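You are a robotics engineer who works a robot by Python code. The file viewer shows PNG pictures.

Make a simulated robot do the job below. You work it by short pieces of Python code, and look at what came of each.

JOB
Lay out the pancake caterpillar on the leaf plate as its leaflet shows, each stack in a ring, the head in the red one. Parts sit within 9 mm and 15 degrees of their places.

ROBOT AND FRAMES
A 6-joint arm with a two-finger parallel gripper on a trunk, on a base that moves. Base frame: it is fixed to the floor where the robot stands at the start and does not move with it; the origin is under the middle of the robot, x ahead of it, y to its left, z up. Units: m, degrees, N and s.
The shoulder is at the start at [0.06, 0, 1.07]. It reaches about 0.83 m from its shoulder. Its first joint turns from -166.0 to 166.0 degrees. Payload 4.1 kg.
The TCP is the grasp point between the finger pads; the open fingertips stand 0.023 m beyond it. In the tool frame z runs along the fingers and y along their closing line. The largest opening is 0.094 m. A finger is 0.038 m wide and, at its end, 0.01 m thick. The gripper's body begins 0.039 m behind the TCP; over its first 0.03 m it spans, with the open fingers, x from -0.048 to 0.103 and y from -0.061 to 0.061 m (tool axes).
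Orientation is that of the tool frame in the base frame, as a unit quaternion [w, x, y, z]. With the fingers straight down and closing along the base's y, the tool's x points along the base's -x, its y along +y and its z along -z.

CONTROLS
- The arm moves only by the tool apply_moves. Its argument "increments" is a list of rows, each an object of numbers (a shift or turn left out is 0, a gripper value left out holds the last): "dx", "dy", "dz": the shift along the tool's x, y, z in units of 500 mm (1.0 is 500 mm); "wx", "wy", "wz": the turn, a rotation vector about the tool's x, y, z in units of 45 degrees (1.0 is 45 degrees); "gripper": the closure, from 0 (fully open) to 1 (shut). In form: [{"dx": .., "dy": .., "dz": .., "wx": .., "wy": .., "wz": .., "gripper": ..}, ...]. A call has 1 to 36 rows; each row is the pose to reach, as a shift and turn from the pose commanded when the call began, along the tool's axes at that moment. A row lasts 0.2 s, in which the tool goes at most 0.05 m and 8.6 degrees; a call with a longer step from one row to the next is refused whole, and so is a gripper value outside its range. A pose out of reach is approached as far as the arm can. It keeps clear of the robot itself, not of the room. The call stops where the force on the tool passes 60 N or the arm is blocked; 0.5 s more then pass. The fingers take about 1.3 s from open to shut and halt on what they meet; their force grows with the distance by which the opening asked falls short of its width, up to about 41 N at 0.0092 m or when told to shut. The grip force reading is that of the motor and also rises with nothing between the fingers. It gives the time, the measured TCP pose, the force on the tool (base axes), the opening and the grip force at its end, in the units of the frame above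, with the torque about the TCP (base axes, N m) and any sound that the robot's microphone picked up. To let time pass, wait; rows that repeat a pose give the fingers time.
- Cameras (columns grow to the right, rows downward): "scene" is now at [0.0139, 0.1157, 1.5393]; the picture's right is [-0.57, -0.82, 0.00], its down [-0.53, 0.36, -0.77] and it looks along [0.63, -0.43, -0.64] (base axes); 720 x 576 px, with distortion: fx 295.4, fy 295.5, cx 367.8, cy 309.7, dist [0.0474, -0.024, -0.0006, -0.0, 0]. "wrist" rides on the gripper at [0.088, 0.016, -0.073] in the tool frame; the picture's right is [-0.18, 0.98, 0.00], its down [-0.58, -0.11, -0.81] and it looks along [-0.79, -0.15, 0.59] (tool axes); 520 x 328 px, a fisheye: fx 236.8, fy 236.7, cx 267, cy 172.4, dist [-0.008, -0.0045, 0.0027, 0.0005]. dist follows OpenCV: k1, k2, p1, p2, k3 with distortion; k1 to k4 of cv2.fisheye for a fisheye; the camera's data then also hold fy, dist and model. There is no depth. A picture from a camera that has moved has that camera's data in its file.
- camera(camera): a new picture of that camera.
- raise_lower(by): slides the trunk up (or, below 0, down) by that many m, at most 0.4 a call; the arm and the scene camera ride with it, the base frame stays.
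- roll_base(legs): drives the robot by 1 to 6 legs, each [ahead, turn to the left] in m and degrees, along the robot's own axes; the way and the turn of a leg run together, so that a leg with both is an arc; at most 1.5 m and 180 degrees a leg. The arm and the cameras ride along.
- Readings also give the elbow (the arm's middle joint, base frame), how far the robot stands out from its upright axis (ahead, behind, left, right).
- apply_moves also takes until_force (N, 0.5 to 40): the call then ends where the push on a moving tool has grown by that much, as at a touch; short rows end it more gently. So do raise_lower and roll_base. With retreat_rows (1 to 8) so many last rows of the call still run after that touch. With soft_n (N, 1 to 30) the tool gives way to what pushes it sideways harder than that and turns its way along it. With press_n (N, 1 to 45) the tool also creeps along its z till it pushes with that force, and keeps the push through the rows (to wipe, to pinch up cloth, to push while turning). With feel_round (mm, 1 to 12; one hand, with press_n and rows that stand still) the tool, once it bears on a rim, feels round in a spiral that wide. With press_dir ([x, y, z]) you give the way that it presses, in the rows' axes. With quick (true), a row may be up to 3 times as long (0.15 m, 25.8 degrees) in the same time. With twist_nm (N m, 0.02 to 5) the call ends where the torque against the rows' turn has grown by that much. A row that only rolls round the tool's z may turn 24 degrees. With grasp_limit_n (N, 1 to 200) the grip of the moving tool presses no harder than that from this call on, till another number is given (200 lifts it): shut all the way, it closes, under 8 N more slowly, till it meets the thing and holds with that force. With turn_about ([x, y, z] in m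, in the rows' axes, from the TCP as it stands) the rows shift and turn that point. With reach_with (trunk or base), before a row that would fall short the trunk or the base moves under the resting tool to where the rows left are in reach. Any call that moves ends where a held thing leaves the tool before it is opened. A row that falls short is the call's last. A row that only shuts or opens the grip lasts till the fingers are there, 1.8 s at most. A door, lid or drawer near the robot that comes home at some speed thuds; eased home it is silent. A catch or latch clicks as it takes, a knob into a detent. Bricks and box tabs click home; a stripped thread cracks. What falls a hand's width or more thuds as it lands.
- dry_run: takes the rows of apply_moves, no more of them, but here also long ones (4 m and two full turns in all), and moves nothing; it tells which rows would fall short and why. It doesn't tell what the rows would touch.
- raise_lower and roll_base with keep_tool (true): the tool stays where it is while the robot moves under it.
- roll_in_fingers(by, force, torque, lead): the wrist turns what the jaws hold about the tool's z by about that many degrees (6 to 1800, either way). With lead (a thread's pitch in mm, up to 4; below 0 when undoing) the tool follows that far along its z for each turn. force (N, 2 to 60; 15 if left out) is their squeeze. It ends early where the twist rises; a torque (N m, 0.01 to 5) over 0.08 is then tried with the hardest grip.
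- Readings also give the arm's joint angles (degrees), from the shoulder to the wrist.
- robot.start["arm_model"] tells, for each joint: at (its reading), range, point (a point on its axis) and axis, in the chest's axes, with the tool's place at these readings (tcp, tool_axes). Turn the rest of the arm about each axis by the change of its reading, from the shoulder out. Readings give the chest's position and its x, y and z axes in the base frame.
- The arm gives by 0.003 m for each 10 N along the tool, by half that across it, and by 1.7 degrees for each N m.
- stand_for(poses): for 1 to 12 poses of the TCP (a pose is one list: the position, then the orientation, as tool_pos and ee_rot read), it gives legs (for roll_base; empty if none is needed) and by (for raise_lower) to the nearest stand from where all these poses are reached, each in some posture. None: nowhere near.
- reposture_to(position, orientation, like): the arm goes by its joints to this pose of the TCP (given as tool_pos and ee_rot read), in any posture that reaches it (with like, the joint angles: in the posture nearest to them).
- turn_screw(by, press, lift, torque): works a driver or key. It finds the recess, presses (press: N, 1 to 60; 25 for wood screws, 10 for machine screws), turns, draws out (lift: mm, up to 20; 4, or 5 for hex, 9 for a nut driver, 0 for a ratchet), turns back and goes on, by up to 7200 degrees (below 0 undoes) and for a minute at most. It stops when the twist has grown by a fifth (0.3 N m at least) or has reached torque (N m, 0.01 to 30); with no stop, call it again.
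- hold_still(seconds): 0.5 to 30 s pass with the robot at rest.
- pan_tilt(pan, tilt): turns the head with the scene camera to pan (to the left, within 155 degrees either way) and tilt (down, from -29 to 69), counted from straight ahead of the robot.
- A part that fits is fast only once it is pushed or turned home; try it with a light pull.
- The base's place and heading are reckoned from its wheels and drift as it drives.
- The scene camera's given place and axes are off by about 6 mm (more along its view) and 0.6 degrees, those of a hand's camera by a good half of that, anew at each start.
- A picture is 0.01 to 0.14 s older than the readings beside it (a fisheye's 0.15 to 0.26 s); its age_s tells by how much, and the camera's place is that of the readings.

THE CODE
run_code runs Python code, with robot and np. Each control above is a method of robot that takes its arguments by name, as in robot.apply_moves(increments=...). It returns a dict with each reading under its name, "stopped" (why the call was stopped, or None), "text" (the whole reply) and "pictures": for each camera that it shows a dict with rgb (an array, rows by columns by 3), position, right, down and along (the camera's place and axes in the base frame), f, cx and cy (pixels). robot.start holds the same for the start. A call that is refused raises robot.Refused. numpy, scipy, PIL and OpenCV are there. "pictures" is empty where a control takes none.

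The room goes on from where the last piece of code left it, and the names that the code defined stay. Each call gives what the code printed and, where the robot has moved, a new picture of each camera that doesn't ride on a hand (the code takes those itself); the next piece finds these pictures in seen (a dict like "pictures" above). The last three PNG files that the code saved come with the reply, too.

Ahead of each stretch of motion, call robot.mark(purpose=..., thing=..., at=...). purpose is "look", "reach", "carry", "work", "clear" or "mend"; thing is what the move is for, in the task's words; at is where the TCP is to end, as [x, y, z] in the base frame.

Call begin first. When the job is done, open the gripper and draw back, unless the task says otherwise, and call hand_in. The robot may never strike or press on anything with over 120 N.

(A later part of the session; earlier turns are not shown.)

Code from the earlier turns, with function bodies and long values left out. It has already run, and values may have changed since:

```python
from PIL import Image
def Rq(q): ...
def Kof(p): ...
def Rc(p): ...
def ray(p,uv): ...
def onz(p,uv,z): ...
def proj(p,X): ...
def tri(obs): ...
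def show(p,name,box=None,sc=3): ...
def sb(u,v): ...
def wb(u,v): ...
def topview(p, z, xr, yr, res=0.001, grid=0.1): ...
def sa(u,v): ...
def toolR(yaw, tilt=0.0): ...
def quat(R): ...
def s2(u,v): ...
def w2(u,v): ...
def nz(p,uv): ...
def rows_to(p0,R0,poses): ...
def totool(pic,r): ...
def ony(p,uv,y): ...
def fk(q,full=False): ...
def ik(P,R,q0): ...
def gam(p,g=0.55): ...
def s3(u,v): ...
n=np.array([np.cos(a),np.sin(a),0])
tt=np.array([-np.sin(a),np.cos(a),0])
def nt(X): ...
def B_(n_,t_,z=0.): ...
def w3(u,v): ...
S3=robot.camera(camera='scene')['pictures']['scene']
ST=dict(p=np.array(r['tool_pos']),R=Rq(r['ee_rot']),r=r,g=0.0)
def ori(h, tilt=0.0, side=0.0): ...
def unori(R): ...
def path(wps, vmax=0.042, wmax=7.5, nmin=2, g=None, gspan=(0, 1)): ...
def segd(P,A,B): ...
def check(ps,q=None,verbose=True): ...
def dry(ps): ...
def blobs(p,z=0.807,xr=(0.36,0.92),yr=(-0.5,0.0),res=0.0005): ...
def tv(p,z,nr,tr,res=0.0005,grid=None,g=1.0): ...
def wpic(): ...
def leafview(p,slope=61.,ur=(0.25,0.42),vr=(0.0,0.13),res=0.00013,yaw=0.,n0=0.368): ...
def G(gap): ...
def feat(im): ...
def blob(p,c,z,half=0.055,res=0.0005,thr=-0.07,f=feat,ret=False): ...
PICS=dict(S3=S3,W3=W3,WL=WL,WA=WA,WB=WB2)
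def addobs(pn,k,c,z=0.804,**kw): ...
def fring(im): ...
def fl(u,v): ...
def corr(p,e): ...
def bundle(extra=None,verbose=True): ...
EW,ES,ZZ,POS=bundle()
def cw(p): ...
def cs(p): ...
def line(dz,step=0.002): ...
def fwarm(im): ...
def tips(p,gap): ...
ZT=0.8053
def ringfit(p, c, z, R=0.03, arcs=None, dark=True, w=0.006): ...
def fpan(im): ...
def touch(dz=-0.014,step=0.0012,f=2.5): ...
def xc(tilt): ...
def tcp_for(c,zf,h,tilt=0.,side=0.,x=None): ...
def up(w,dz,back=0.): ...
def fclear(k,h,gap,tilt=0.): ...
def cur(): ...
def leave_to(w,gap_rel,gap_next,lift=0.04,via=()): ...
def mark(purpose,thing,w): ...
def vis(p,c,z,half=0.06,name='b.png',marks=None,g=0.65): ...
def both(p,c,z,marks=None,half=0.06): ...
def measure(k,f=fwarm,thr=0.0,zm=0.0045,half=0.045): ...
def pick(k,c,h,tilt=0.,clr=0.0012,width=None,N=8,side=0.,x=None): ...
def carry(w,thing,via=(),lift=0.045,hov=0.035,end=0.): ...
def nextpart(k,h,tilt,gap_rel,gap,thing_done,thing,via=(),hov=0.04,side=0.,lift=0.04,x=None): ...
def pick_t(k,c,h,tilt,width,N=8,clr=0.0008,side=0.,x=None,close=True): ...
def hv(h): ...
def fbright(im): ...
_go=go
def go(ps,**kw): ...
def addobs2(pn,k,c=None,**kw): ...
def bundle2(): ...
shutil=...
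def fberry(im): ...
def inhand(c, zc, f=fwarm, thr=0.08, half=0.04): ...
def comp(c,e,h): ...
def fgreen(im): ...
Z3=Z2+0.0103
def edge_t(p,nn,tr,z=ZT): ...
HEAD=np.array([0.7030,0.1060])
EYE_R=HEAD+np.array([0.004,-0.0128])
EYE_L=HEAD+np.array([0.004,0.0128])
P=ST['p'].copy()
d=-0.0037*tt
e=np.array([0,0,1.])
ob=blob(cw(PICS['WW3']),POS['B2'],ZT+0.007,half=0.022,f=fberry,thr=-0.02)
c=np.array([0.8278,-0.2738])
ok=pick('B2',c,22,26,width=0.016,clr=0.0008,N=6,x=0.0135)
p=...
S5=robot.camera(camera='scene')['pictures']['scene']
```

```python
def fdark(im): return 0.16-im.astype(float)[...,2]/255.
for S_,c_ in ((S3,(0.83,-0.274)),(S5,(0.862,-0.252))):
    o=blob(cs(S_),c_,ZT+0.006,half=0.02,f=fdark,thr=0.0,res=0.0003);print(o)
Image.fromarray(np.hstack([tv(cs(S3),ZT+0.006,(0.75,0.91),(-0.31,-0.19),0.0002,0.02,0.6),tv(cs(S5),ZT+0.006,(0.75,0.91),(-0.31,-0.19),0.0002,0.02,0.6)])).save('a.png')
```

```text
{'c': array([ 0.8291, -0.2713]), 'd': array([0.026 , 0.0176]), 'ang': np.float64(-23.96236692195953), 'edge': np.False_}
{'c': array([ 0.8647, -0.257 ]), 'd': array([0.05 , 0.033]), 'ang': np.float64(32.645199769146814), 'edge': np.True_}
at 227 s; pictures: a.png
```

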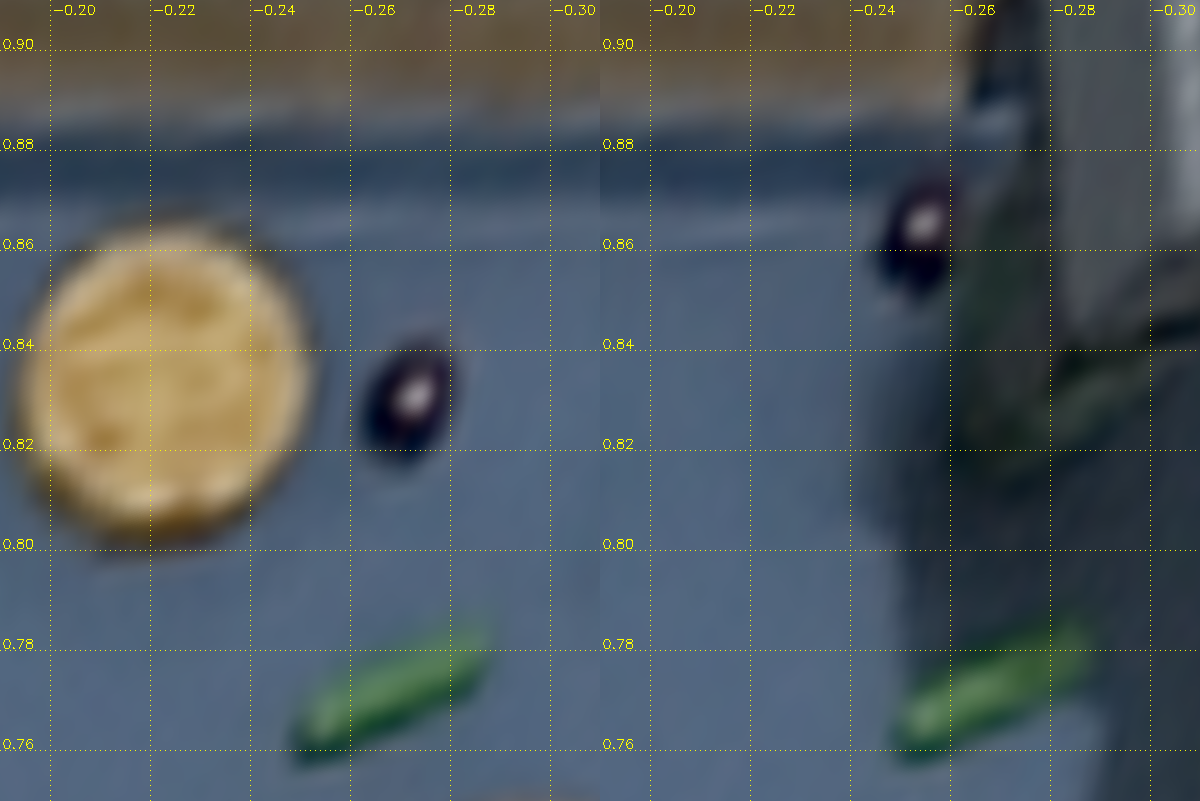

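```python
POS['B2']=np.array([0.863,-0.2555])
w=tcp_for(POS['B2'],ZT+0.024,3,38,x=0.018)
ps=path([up(cur(),0.016,0.002),w],vmax=0.012,wmax=4.5)
ps=[(P,R,None if i<2 else G(0.030)) for i,(P,R,_) in enumerate(ps)]
check(ps);mark("mend","berry at the tray's rim",w)
r=go(ps)
p=wpic();PICS['WB2a']=p;both(p,POS['B2'],ZT+0.0055,[POS['B2']],half=0.04)
uv=proj(cw(p),B_(*POS['B2'],ZT+0.0055))[0].astype(int)
ims=np.mean([robot.camera(camera='wrist')['pictures']['wrist']['rgb'].astype(float) for _ in range(4)],0)
show(gam({'rgb':ims[max(0,uv[1]-35):uv[1]+35,uv[0]-50:uv[0]+50]},0.45)[::-1,::-1],'b.png',sc=12)
```

```text
rows 9 qmin [ 14.  67.  36.  19.  33. -49.] qmax [ 17.  72.  46.  21.  54. -30.] err 0.00 leaflet: forearm 0.436 tool 0.564 cam 0.528; cam z 0.862
t 229.6 at [ 0.8622 -0.256   0.8592] [ 3.1 38.2  0.1] dev mm [-0.8 -0.5  0.7] F [-0.1, -0.3, 0.8] gap 0.0301 0.0 chest z 0.9999
at 230 s; pictures: scene, a.png, b.png
```

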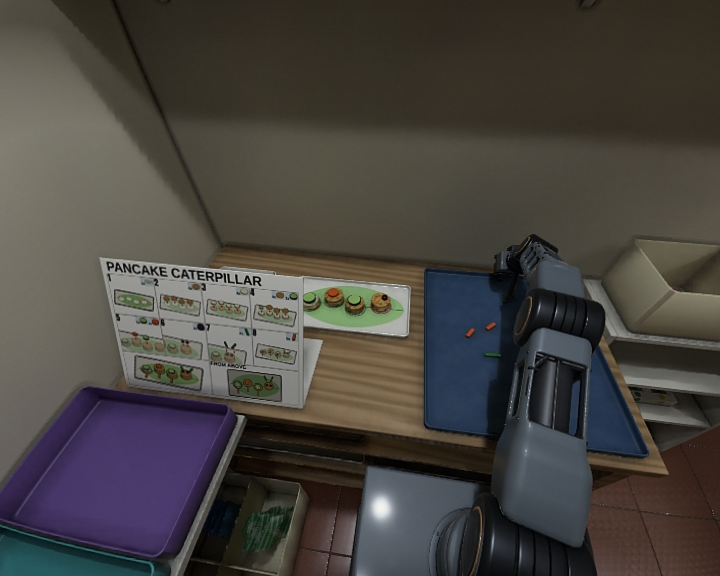

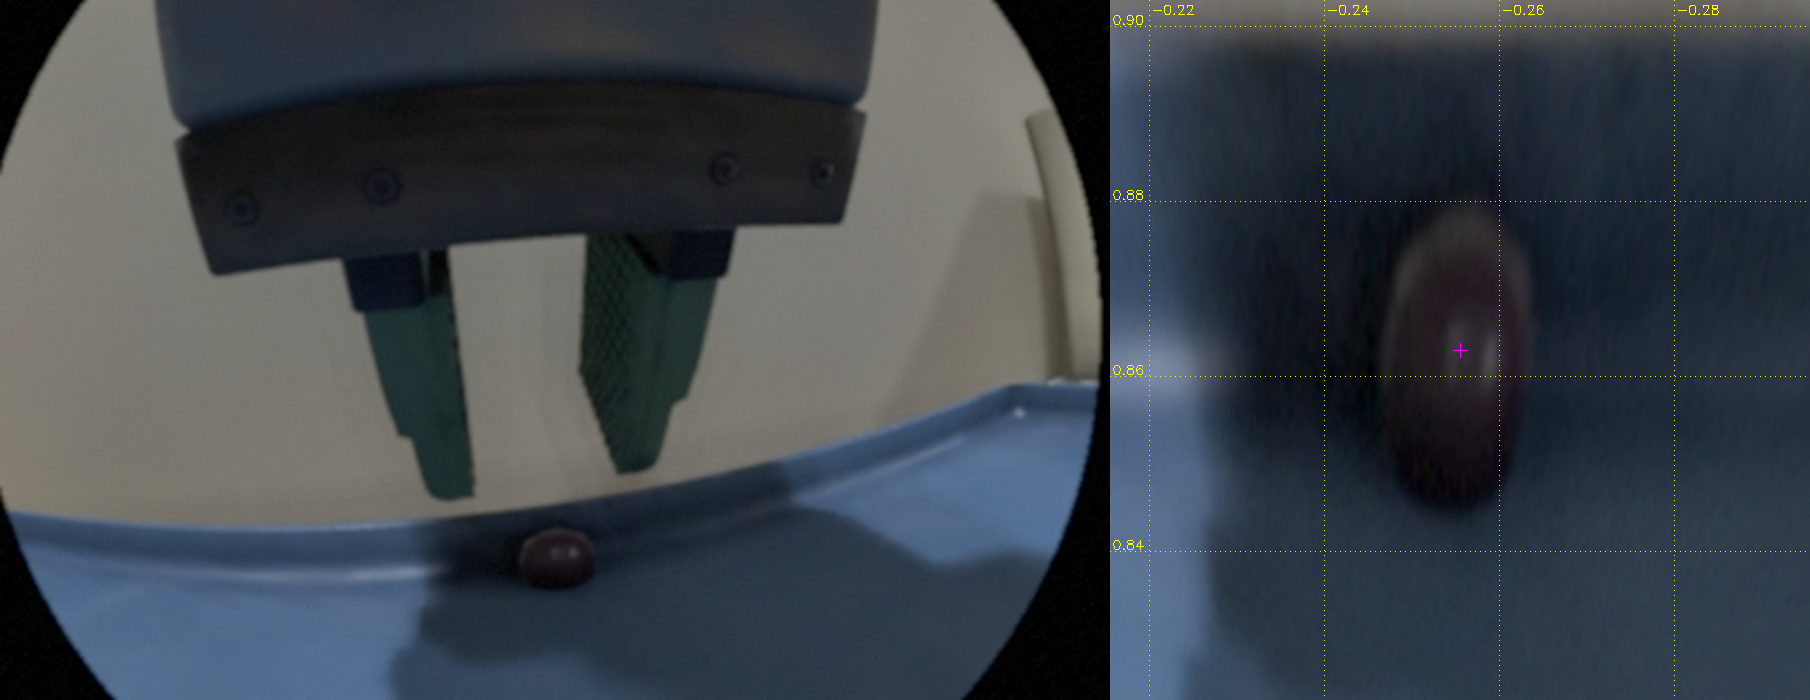

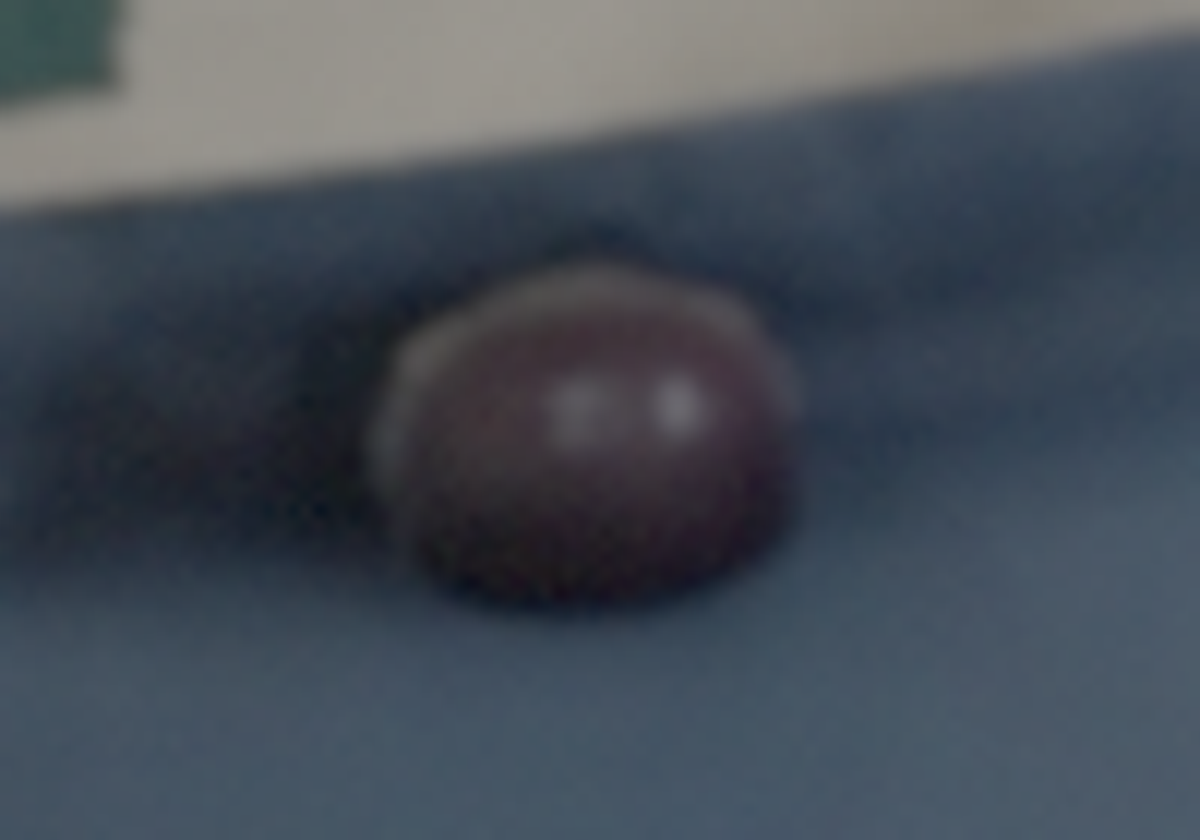

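```python
cb=np.array([0.8628,-0.2552])
w=tcp_for(cb+0.0045*hv(-4),ZT+0.0105,-4,38,x=0.018)
mark("mend","berry at the tray's rim",w)
ps=path([up(w,0.005)],vmax=0.004,wmax=2.5)
r=go([(P,R,G(0.005)) for P,R,_ in ps]+[(ps[-1][0],ps[-1][1],G(0.005))])
p=wpic();both(p,cb,ZT+0.0055,[cb],half=0.04);shutil.copy('a.png','b.png')
zc=ST['p'][2]
r=touch(-0.007,0.0008,1.8);print('corner at',r['tool_pos'][2]-w[2]+0.0105)
p=wpic();both(p,cb,ZT+0.0055,[cb],half=0.04)
```

```text
t 231.3 at [ 0.8681 -0.256   0.8502] [-3.8 38.3 -0.1] dev mm [ 0.7 -0.4  0.2] F [-1.0, -0.7, 0.4] gap 0.0149 0.1 chest z 0.9999
STOP stopped in row 9: the force on the tool changed by as much as was asked; the commanded pose now lies on the row's line, as far along as the tool got 
t 233.9 at [ 0.8667 -0.2556  0.8445] [-3.8 38.3 -0.1] dev mm [0. 0. 0.] F [0.1, -0.1, 0.8] gap 0.0039 0.0 chest z 0.9999
corner at 0.009993846111183638
at 234 s; pictures: scene, b.png, a.png
```

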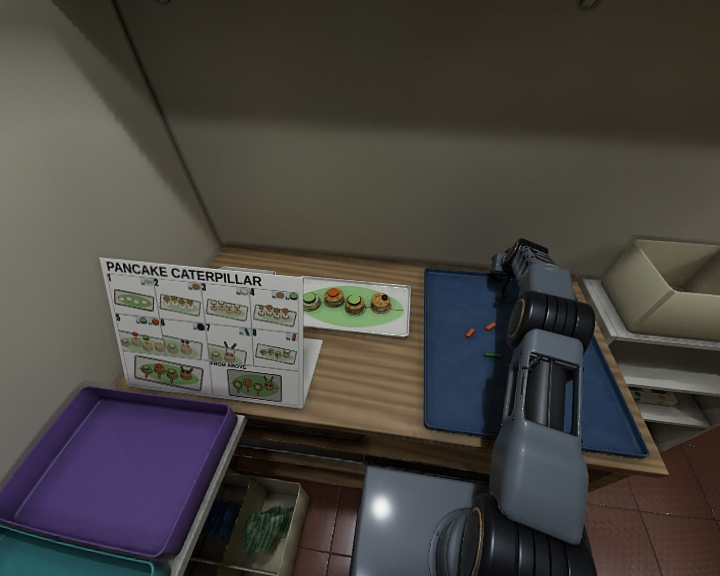

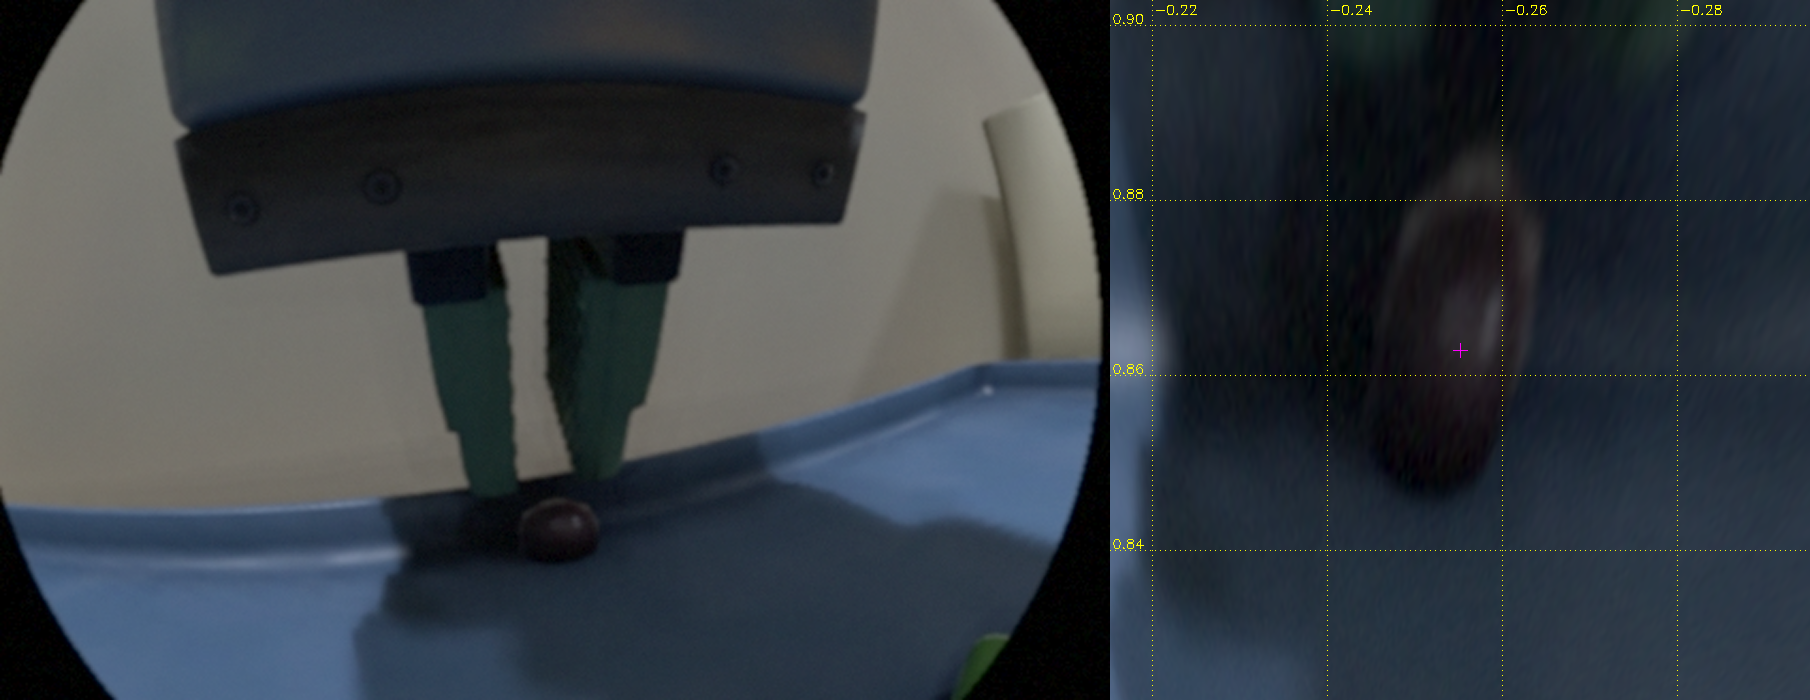

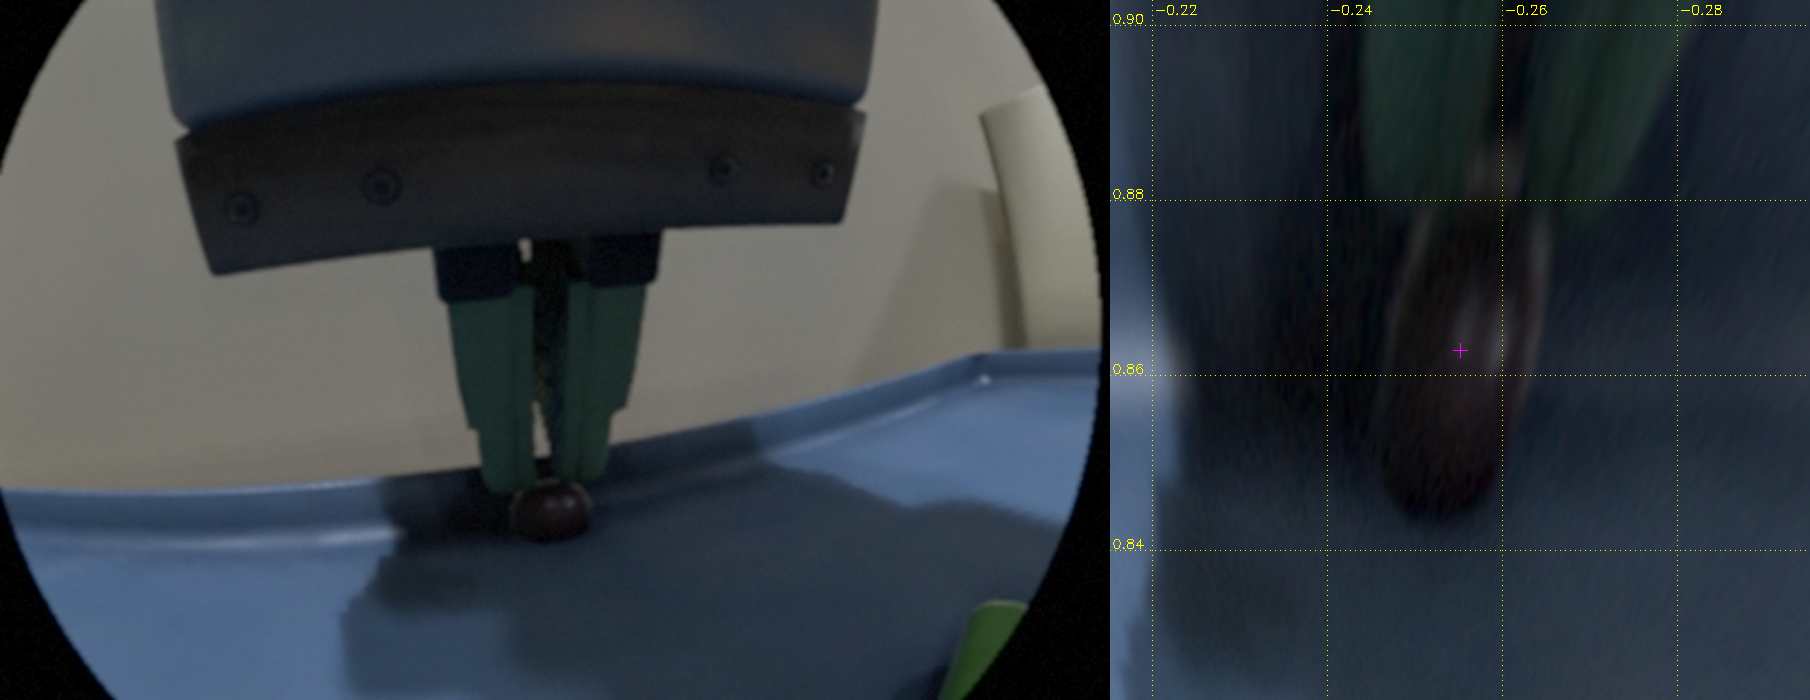

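```python
P=ST['p'].copy();R=ST['R'].copy();dv=-0.062*hv(-9);d=n*dv[0]+tt*dv[1];e=np.array([0,0,1.])
robot.mark(purpose="mend",thing="berry, drawn away from the rim",at=[float(v) for v in P+d])
r=go([(P+d*s_-0.0004*e,R,None) for s_ in (0.02,0.06,0.14,0.25,0.38,0.51,0.64,0.77,0.88,0.96,1.0)])
p=wpic();both(p,cb+dv,ZT+0.0055,[cb+dv],half=0.04)
```

```text
t 236.3 at [ 0.8064 -0.2459  0.8443] [-3.8 38.3 -0.1] dev mm [0.  0.1 0.2] F [0.7, -0.5, 0.2] gap 0.0039 0.1 chest z 0.9999
at 236 s; pictures: scene, a.png
```

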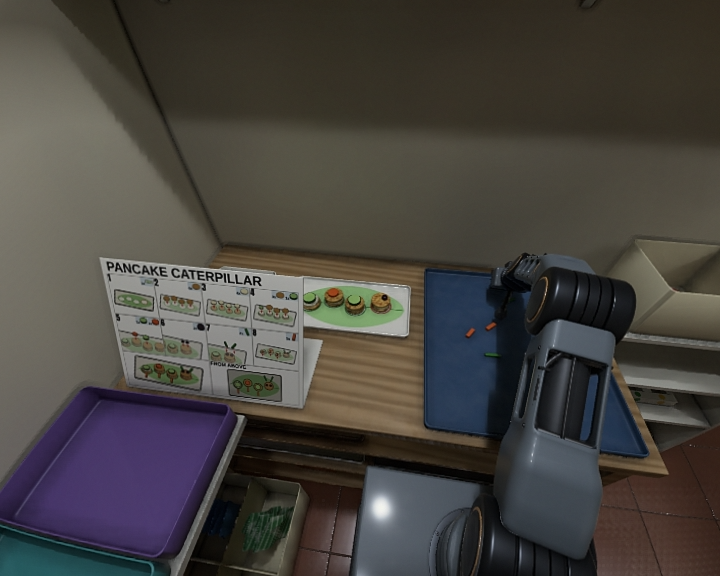

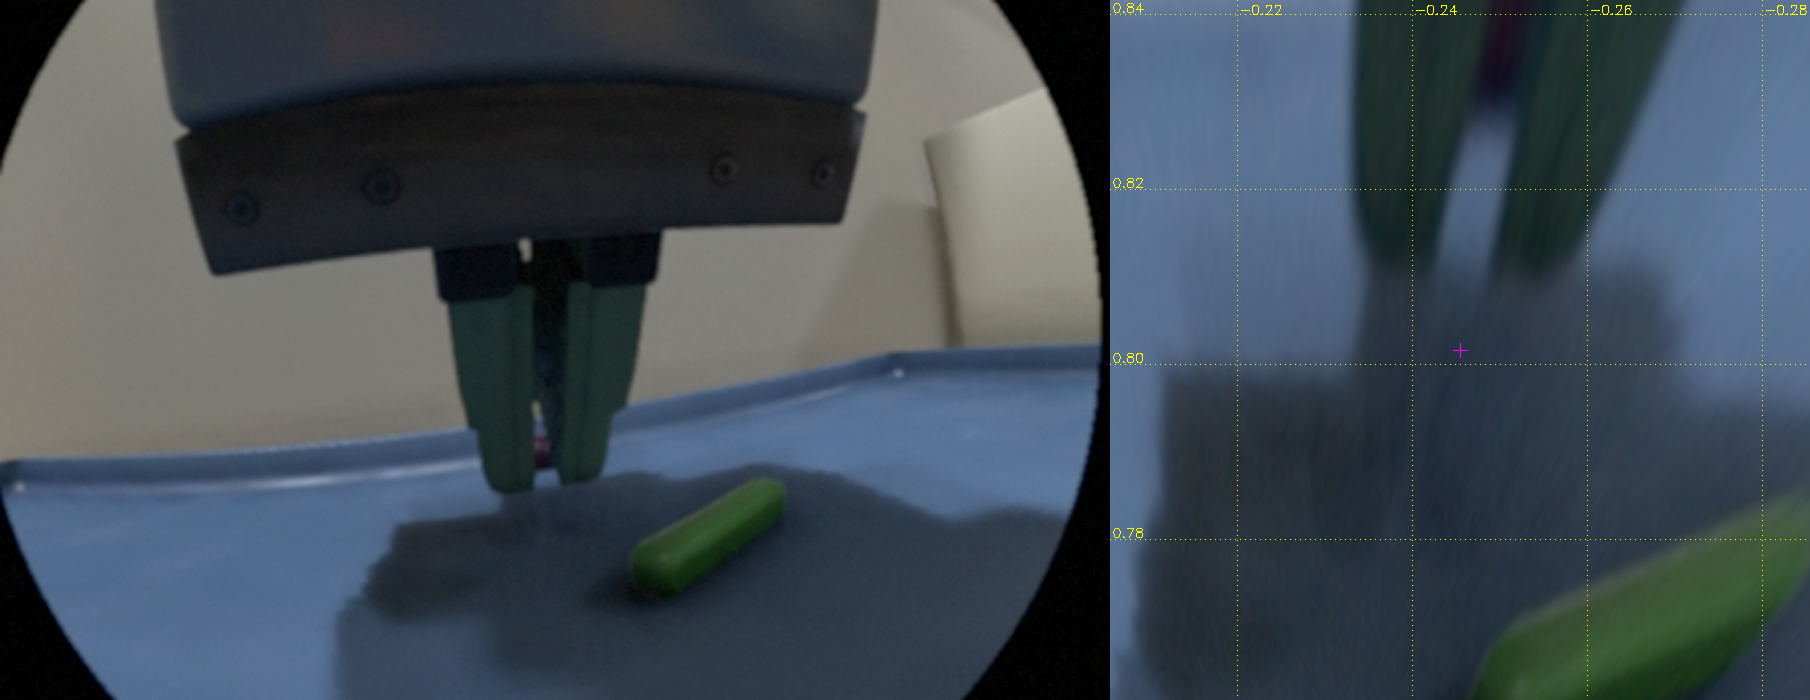

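```python
S6=seen['scene']
show(gam(S6,0.5),'a.png',(470,245,550,315),13)
ims=np.mean([robot.camera(camera='wrist')['pictures']['wrist']['rgb'].astype(float) for _ in range(4)],0)
q=dict(p);q['rgb']=ims.astype(np.uint8)
show(gam(q,0.5)[::-1,::-1],'b.png',(205,170,305,245),12)
Image.fromarray(tv(cw(q),ZT,(0.78,0.92),(-0.30,-0.20),0.00016,0.01,0.6)).save('c.png')
```

```text
at 236 s; pictures: a.png, b.png, c.png
```

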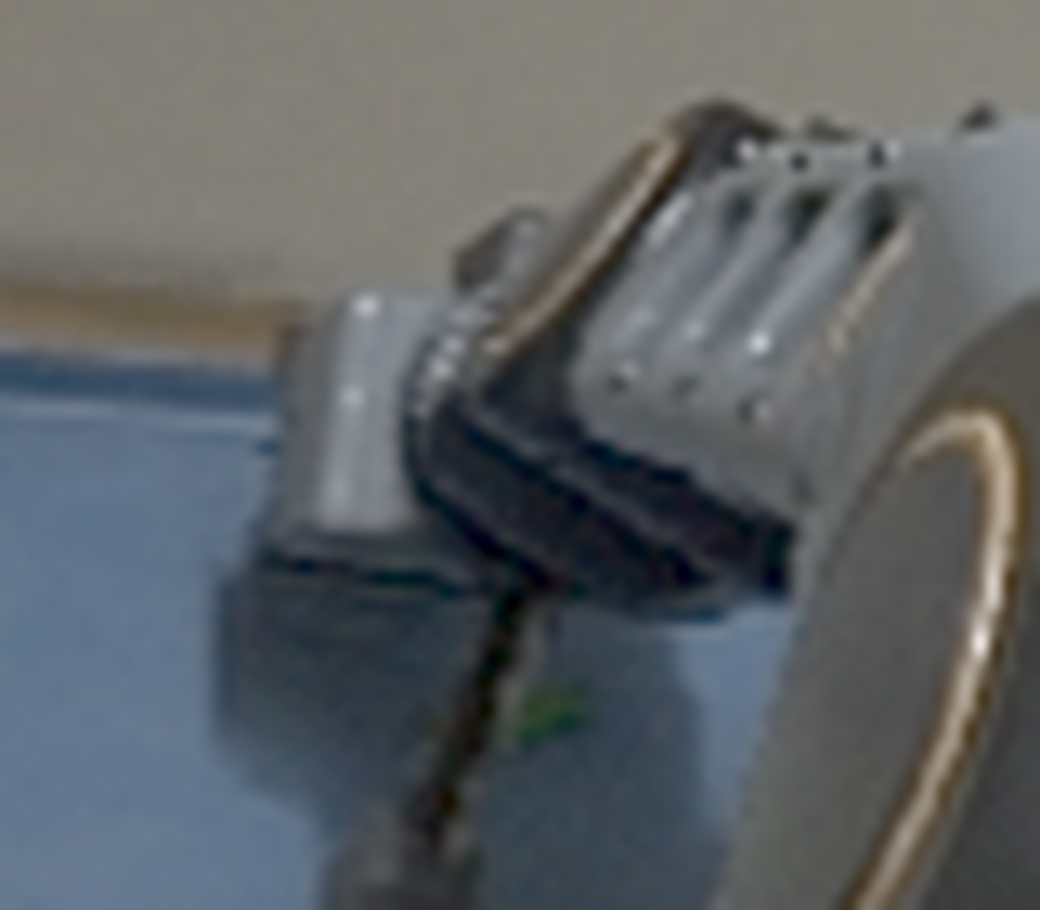

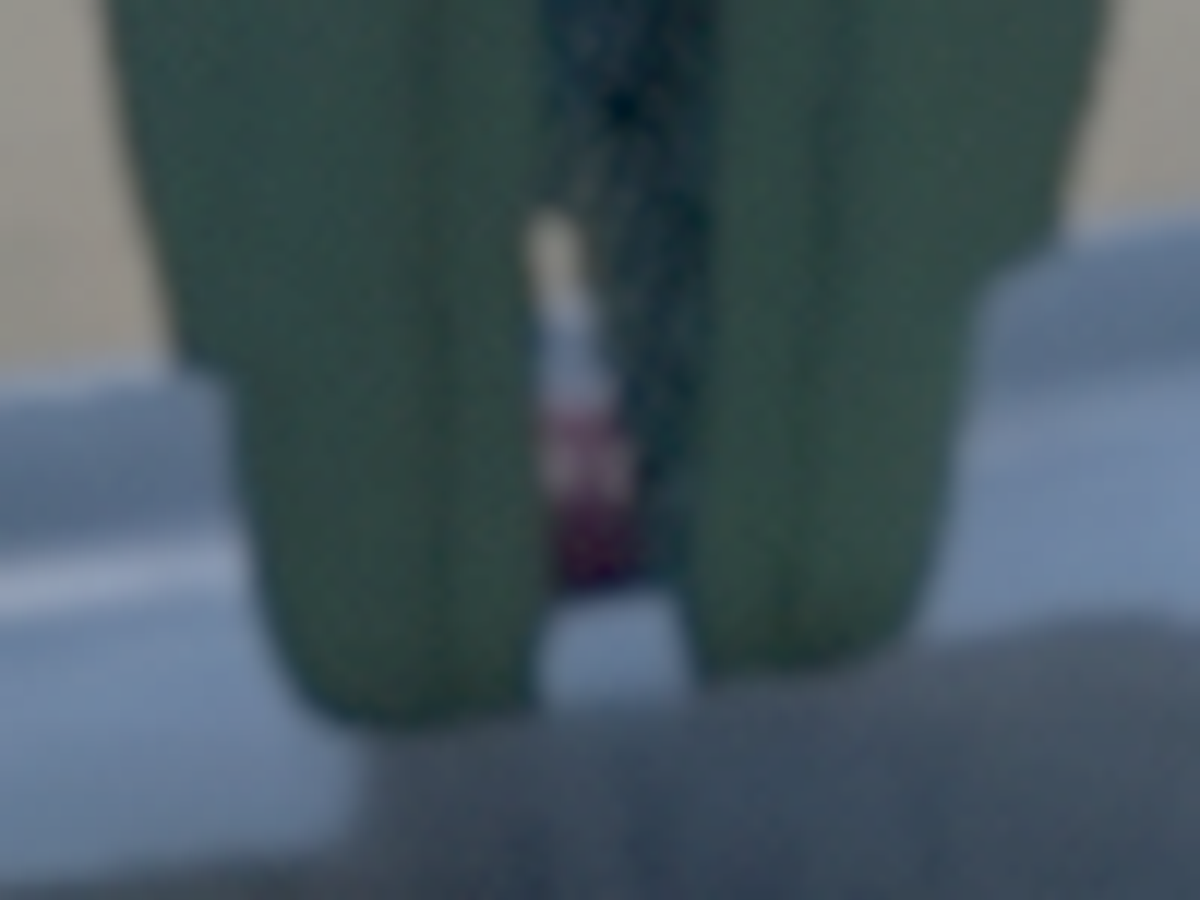

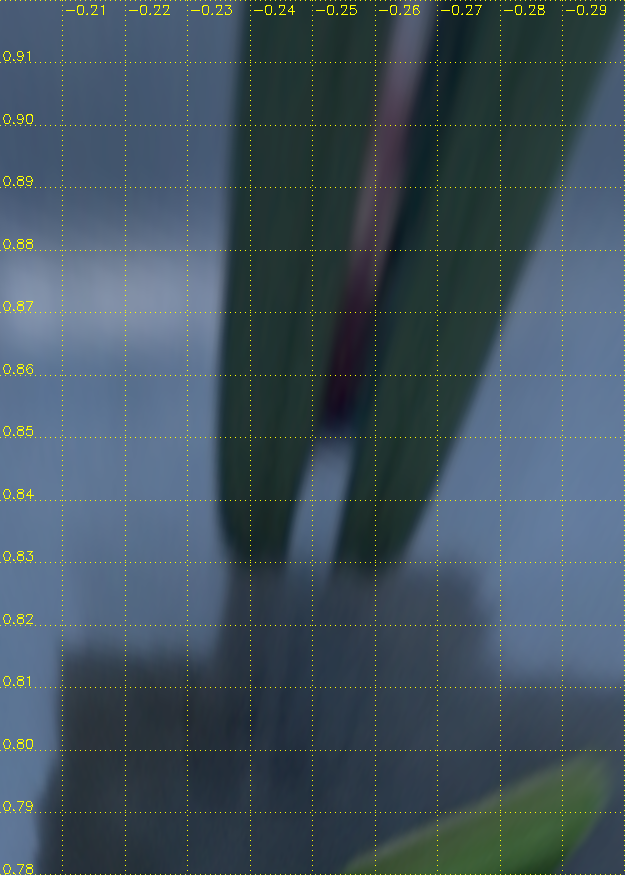

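```python
cb=np.array([0.858,-0.2545])
w=tcp_for(cb+0.0075*hv(-4),ZT+0.0185,-4,38,x=0.018)
mark("mend","berry at the tray's rim",w)
w1=cur();w1[0]+=0.02;w1[1]-=0.003;w1[2]=w[2]
r=go(path([w1,w],vmax=0.016))
p=wpic();PICS['WB2b']=p
Image.fromarray(np.hstack([tv(cw(PICS['WB2a']),ZT,(0.82,0.92),(-0.29,-0.19),0.00014,0.01,0.5),tv(cw(p),ZT,(0.82,0.92),(-0.29,-0.19),0.00014,0.01,0.5)])).save('b.png')
both(p,cb,ZT+0.0055,[cb],half=0.04)
```

```text
t 238.0 at [ 0.8657 -0.2555  0.8537] [-3.8 38.3 -0.1] dev mm [ 0.2 -0.5  0.7] F [0.8, -0.5, 0.1] gap 0.0039 0.1 chest z 0.9999
at 238 s; pictures: scene, b.png, a.png
```

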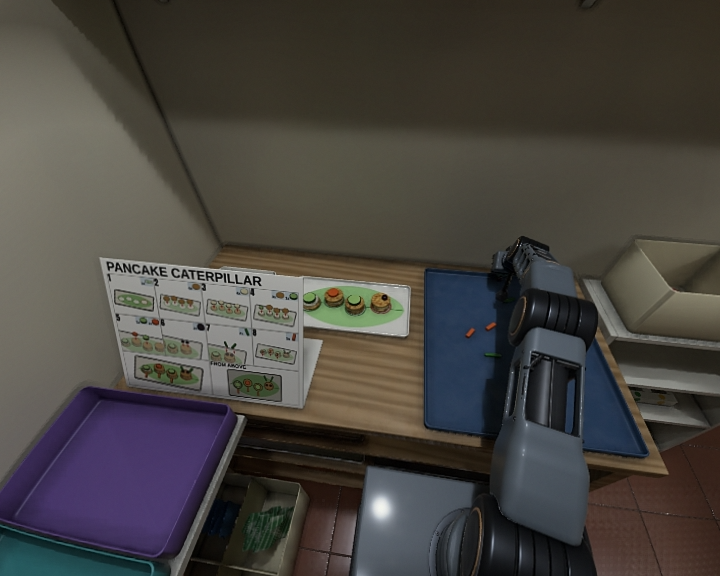

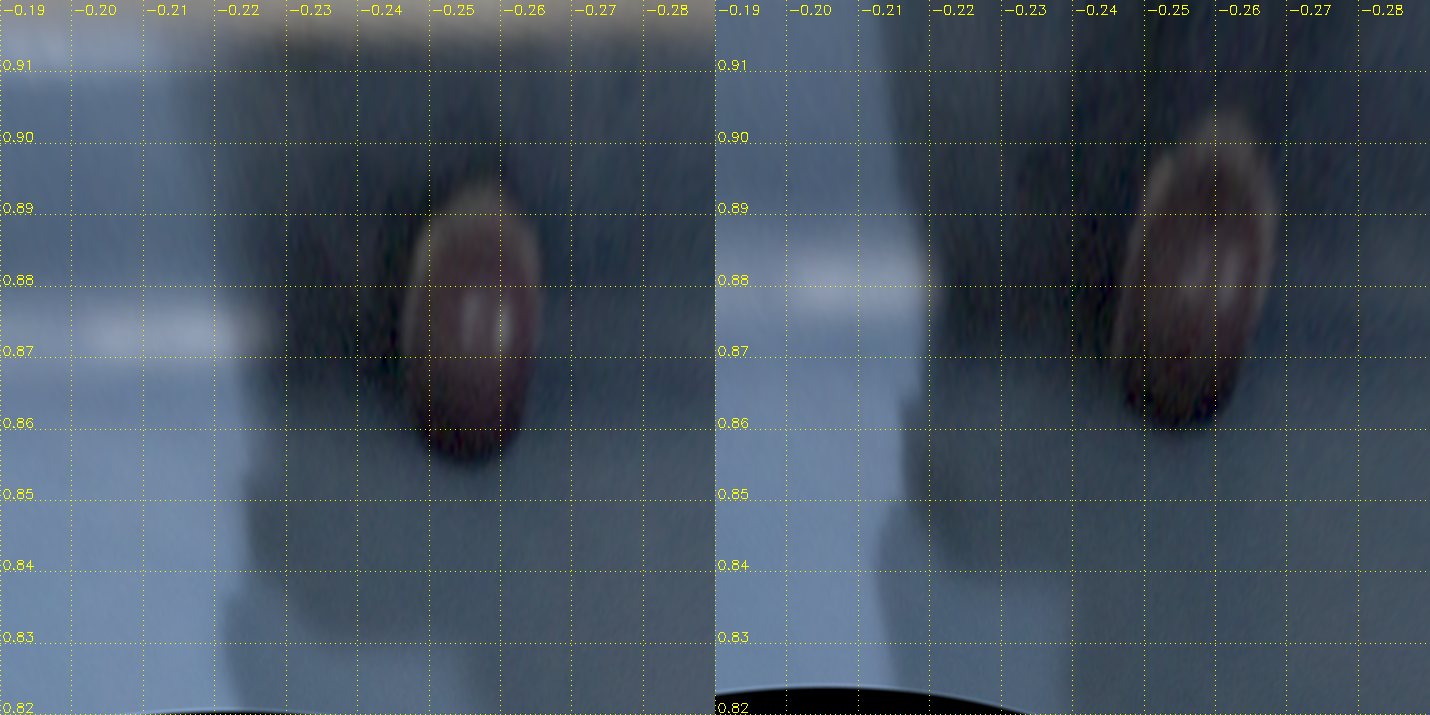

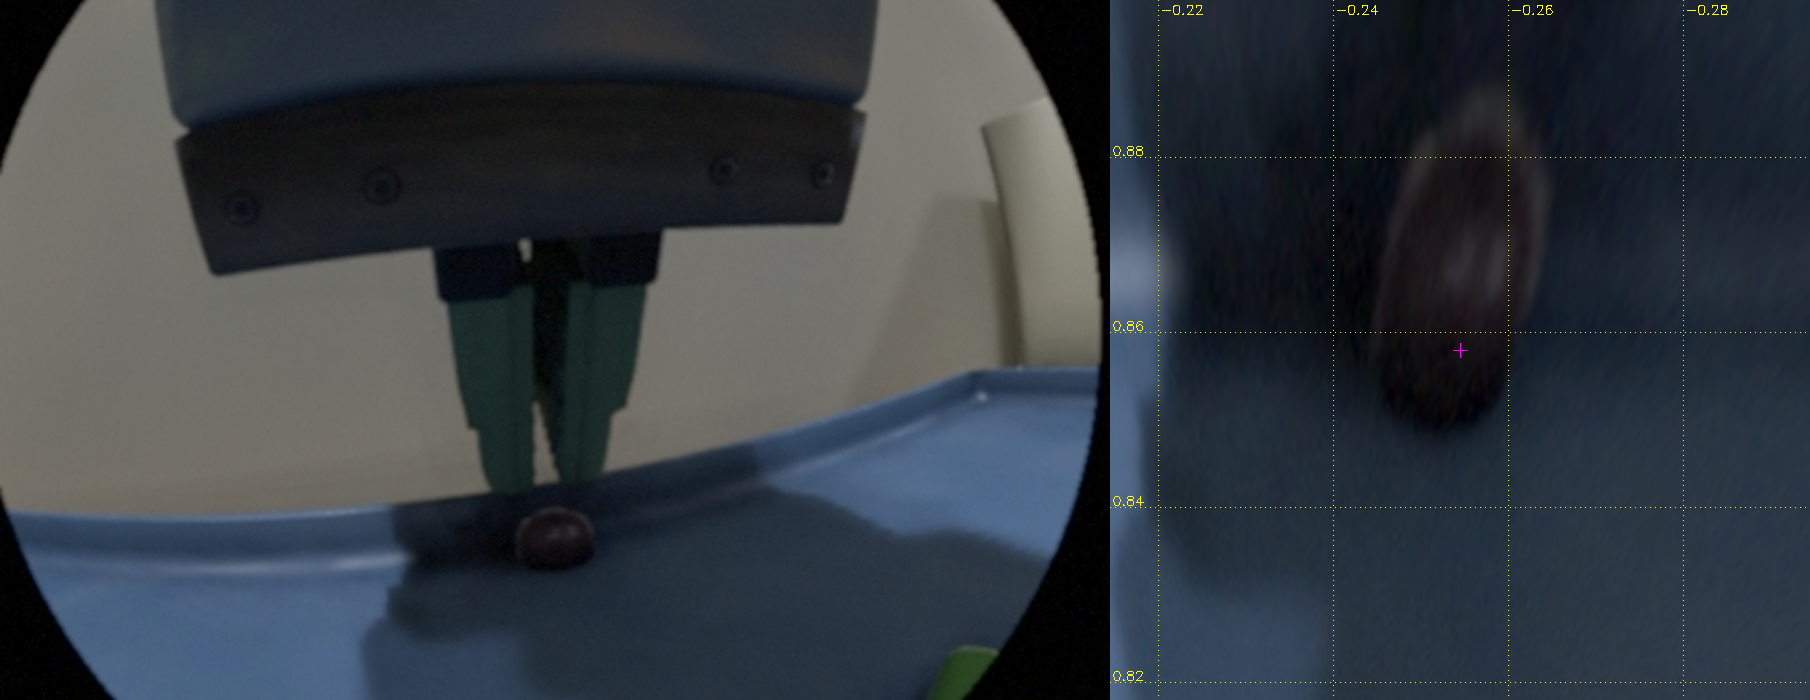

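```python
cb=np.array([0.8615,-0.2548])
w=tcp_for(cb+0.0066*hv(-4),ZT+0.0145,-4,38,x=0.018)
r=go([(B_(*w[:3]),ori(*w[3:]),None)])
r=touch(-0.013,0.001,2.2);print('corner at',r['tool_pos'][2]-w[2]+0.0145)
p=wpic();both(p,cb,ZT+0.0055,[cb],half=0.04)
```

```text
t 238.5 at [ 0.8682 -0.2567  0.8473] [-3.8 38.3 -0.1] dev mm [ 0.1 -1.4 -1.7] F [-0.1, 0.3, -0.7] gap 0.0039 0.0 chest z 0.9999
STOP stopped in row 6: the force on the tool changed by as much as was asked; the commanded pose now lies on the row's line, as far along as the tool got 
t 240.3 at [ 0.8681 -0.2553  0.8457] [-3.8 38.3 -0.1] dev mm [0. 0. 0.] F [0.2, -0.5, 1.1] gap 0.0039 0.0 chest z 0.9999
corner at 0.011193846111183613
at 240 s; pictures: scene, a.png
```

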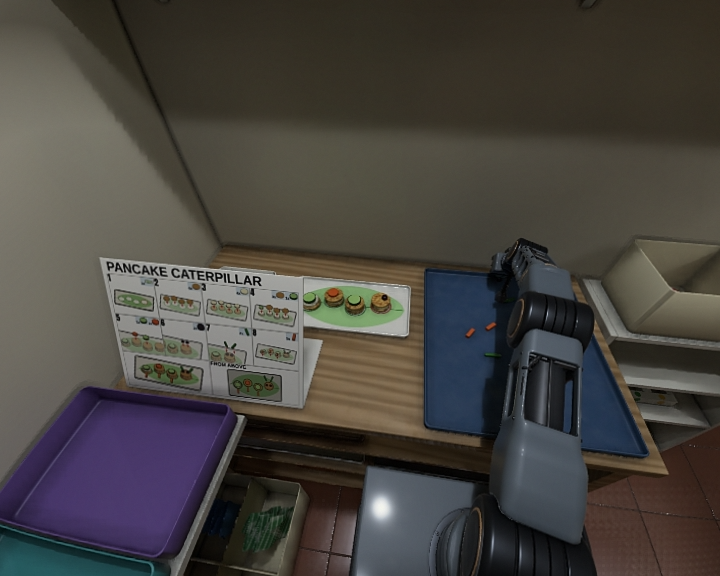

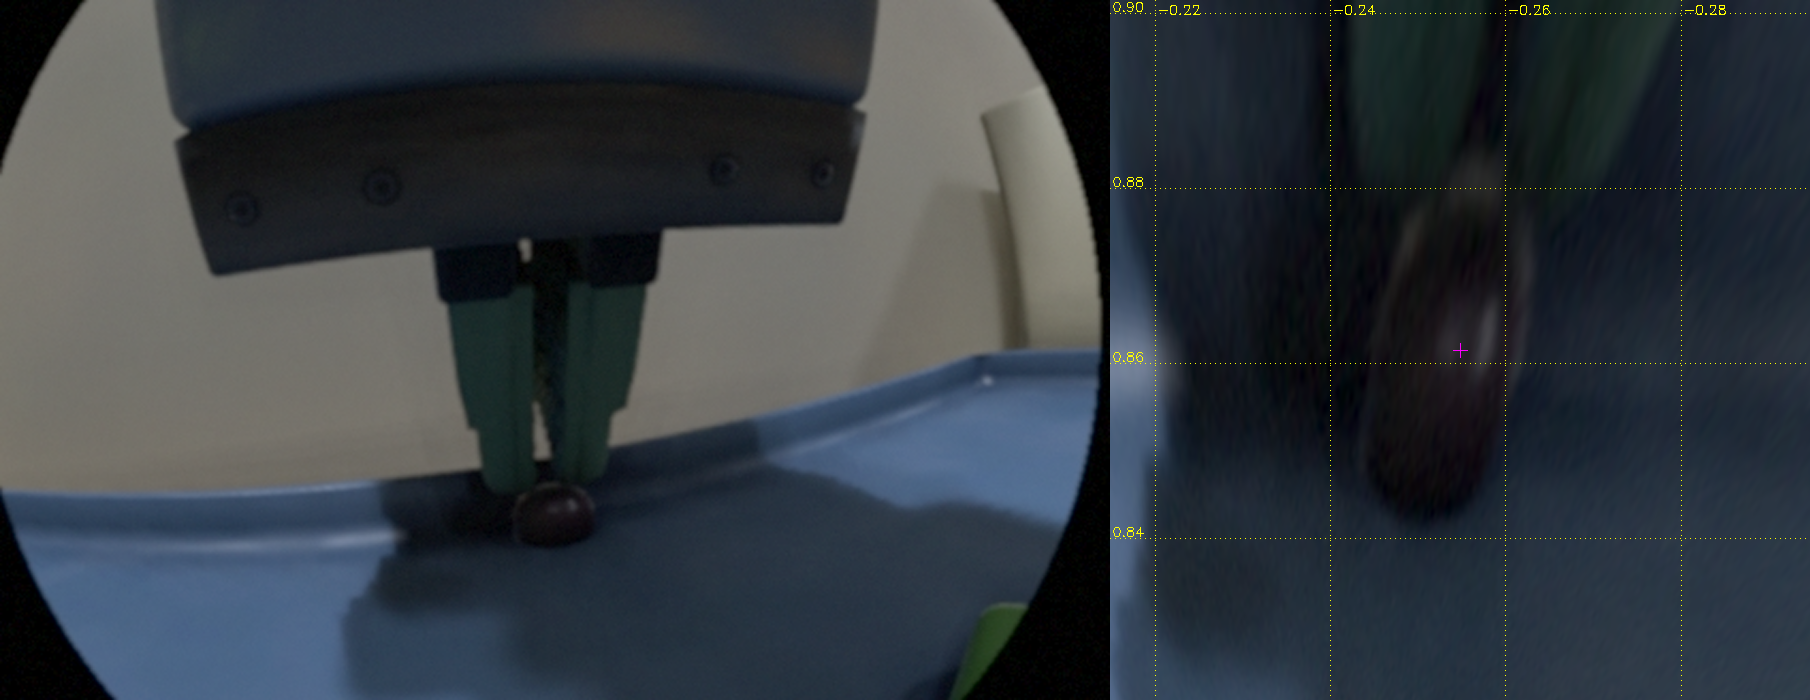

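```python
P=ST['p'].copy();R=ST['R'].copy();u_=-hv(-8);u3=n*u_[0]+tt*u_[1]
robot.mark(purpose="mend",thing="berry, drawn away from the rim",at=[float(v) for v in P+0.062*u3])
r=_go([(P+u3*s_/1000,R,None) for s_ in (0,1,2,3,3.6,4.4,6,9,14,20,27,35,43,51,57,61,62)],press_n=2.5,press_dir=[float(v) for v in R.T@np.array([0,0,-1.])])
cb2=cb+0.058*u_
p=wpic();both(p,cb2,ZT+0.0055,[cb2],half=0.04)
```

```text
t 244.0 at [ 0.8057 -0.2471  0.8369] [-3.8 38.3 -0.1] dev mm [-1.  -0.5 -8.8] F [-0.3, 0.7, -0.5] gap 0.0039 0.0 chest z 0.9999
at 244 s; pictures: scene, a.png
```

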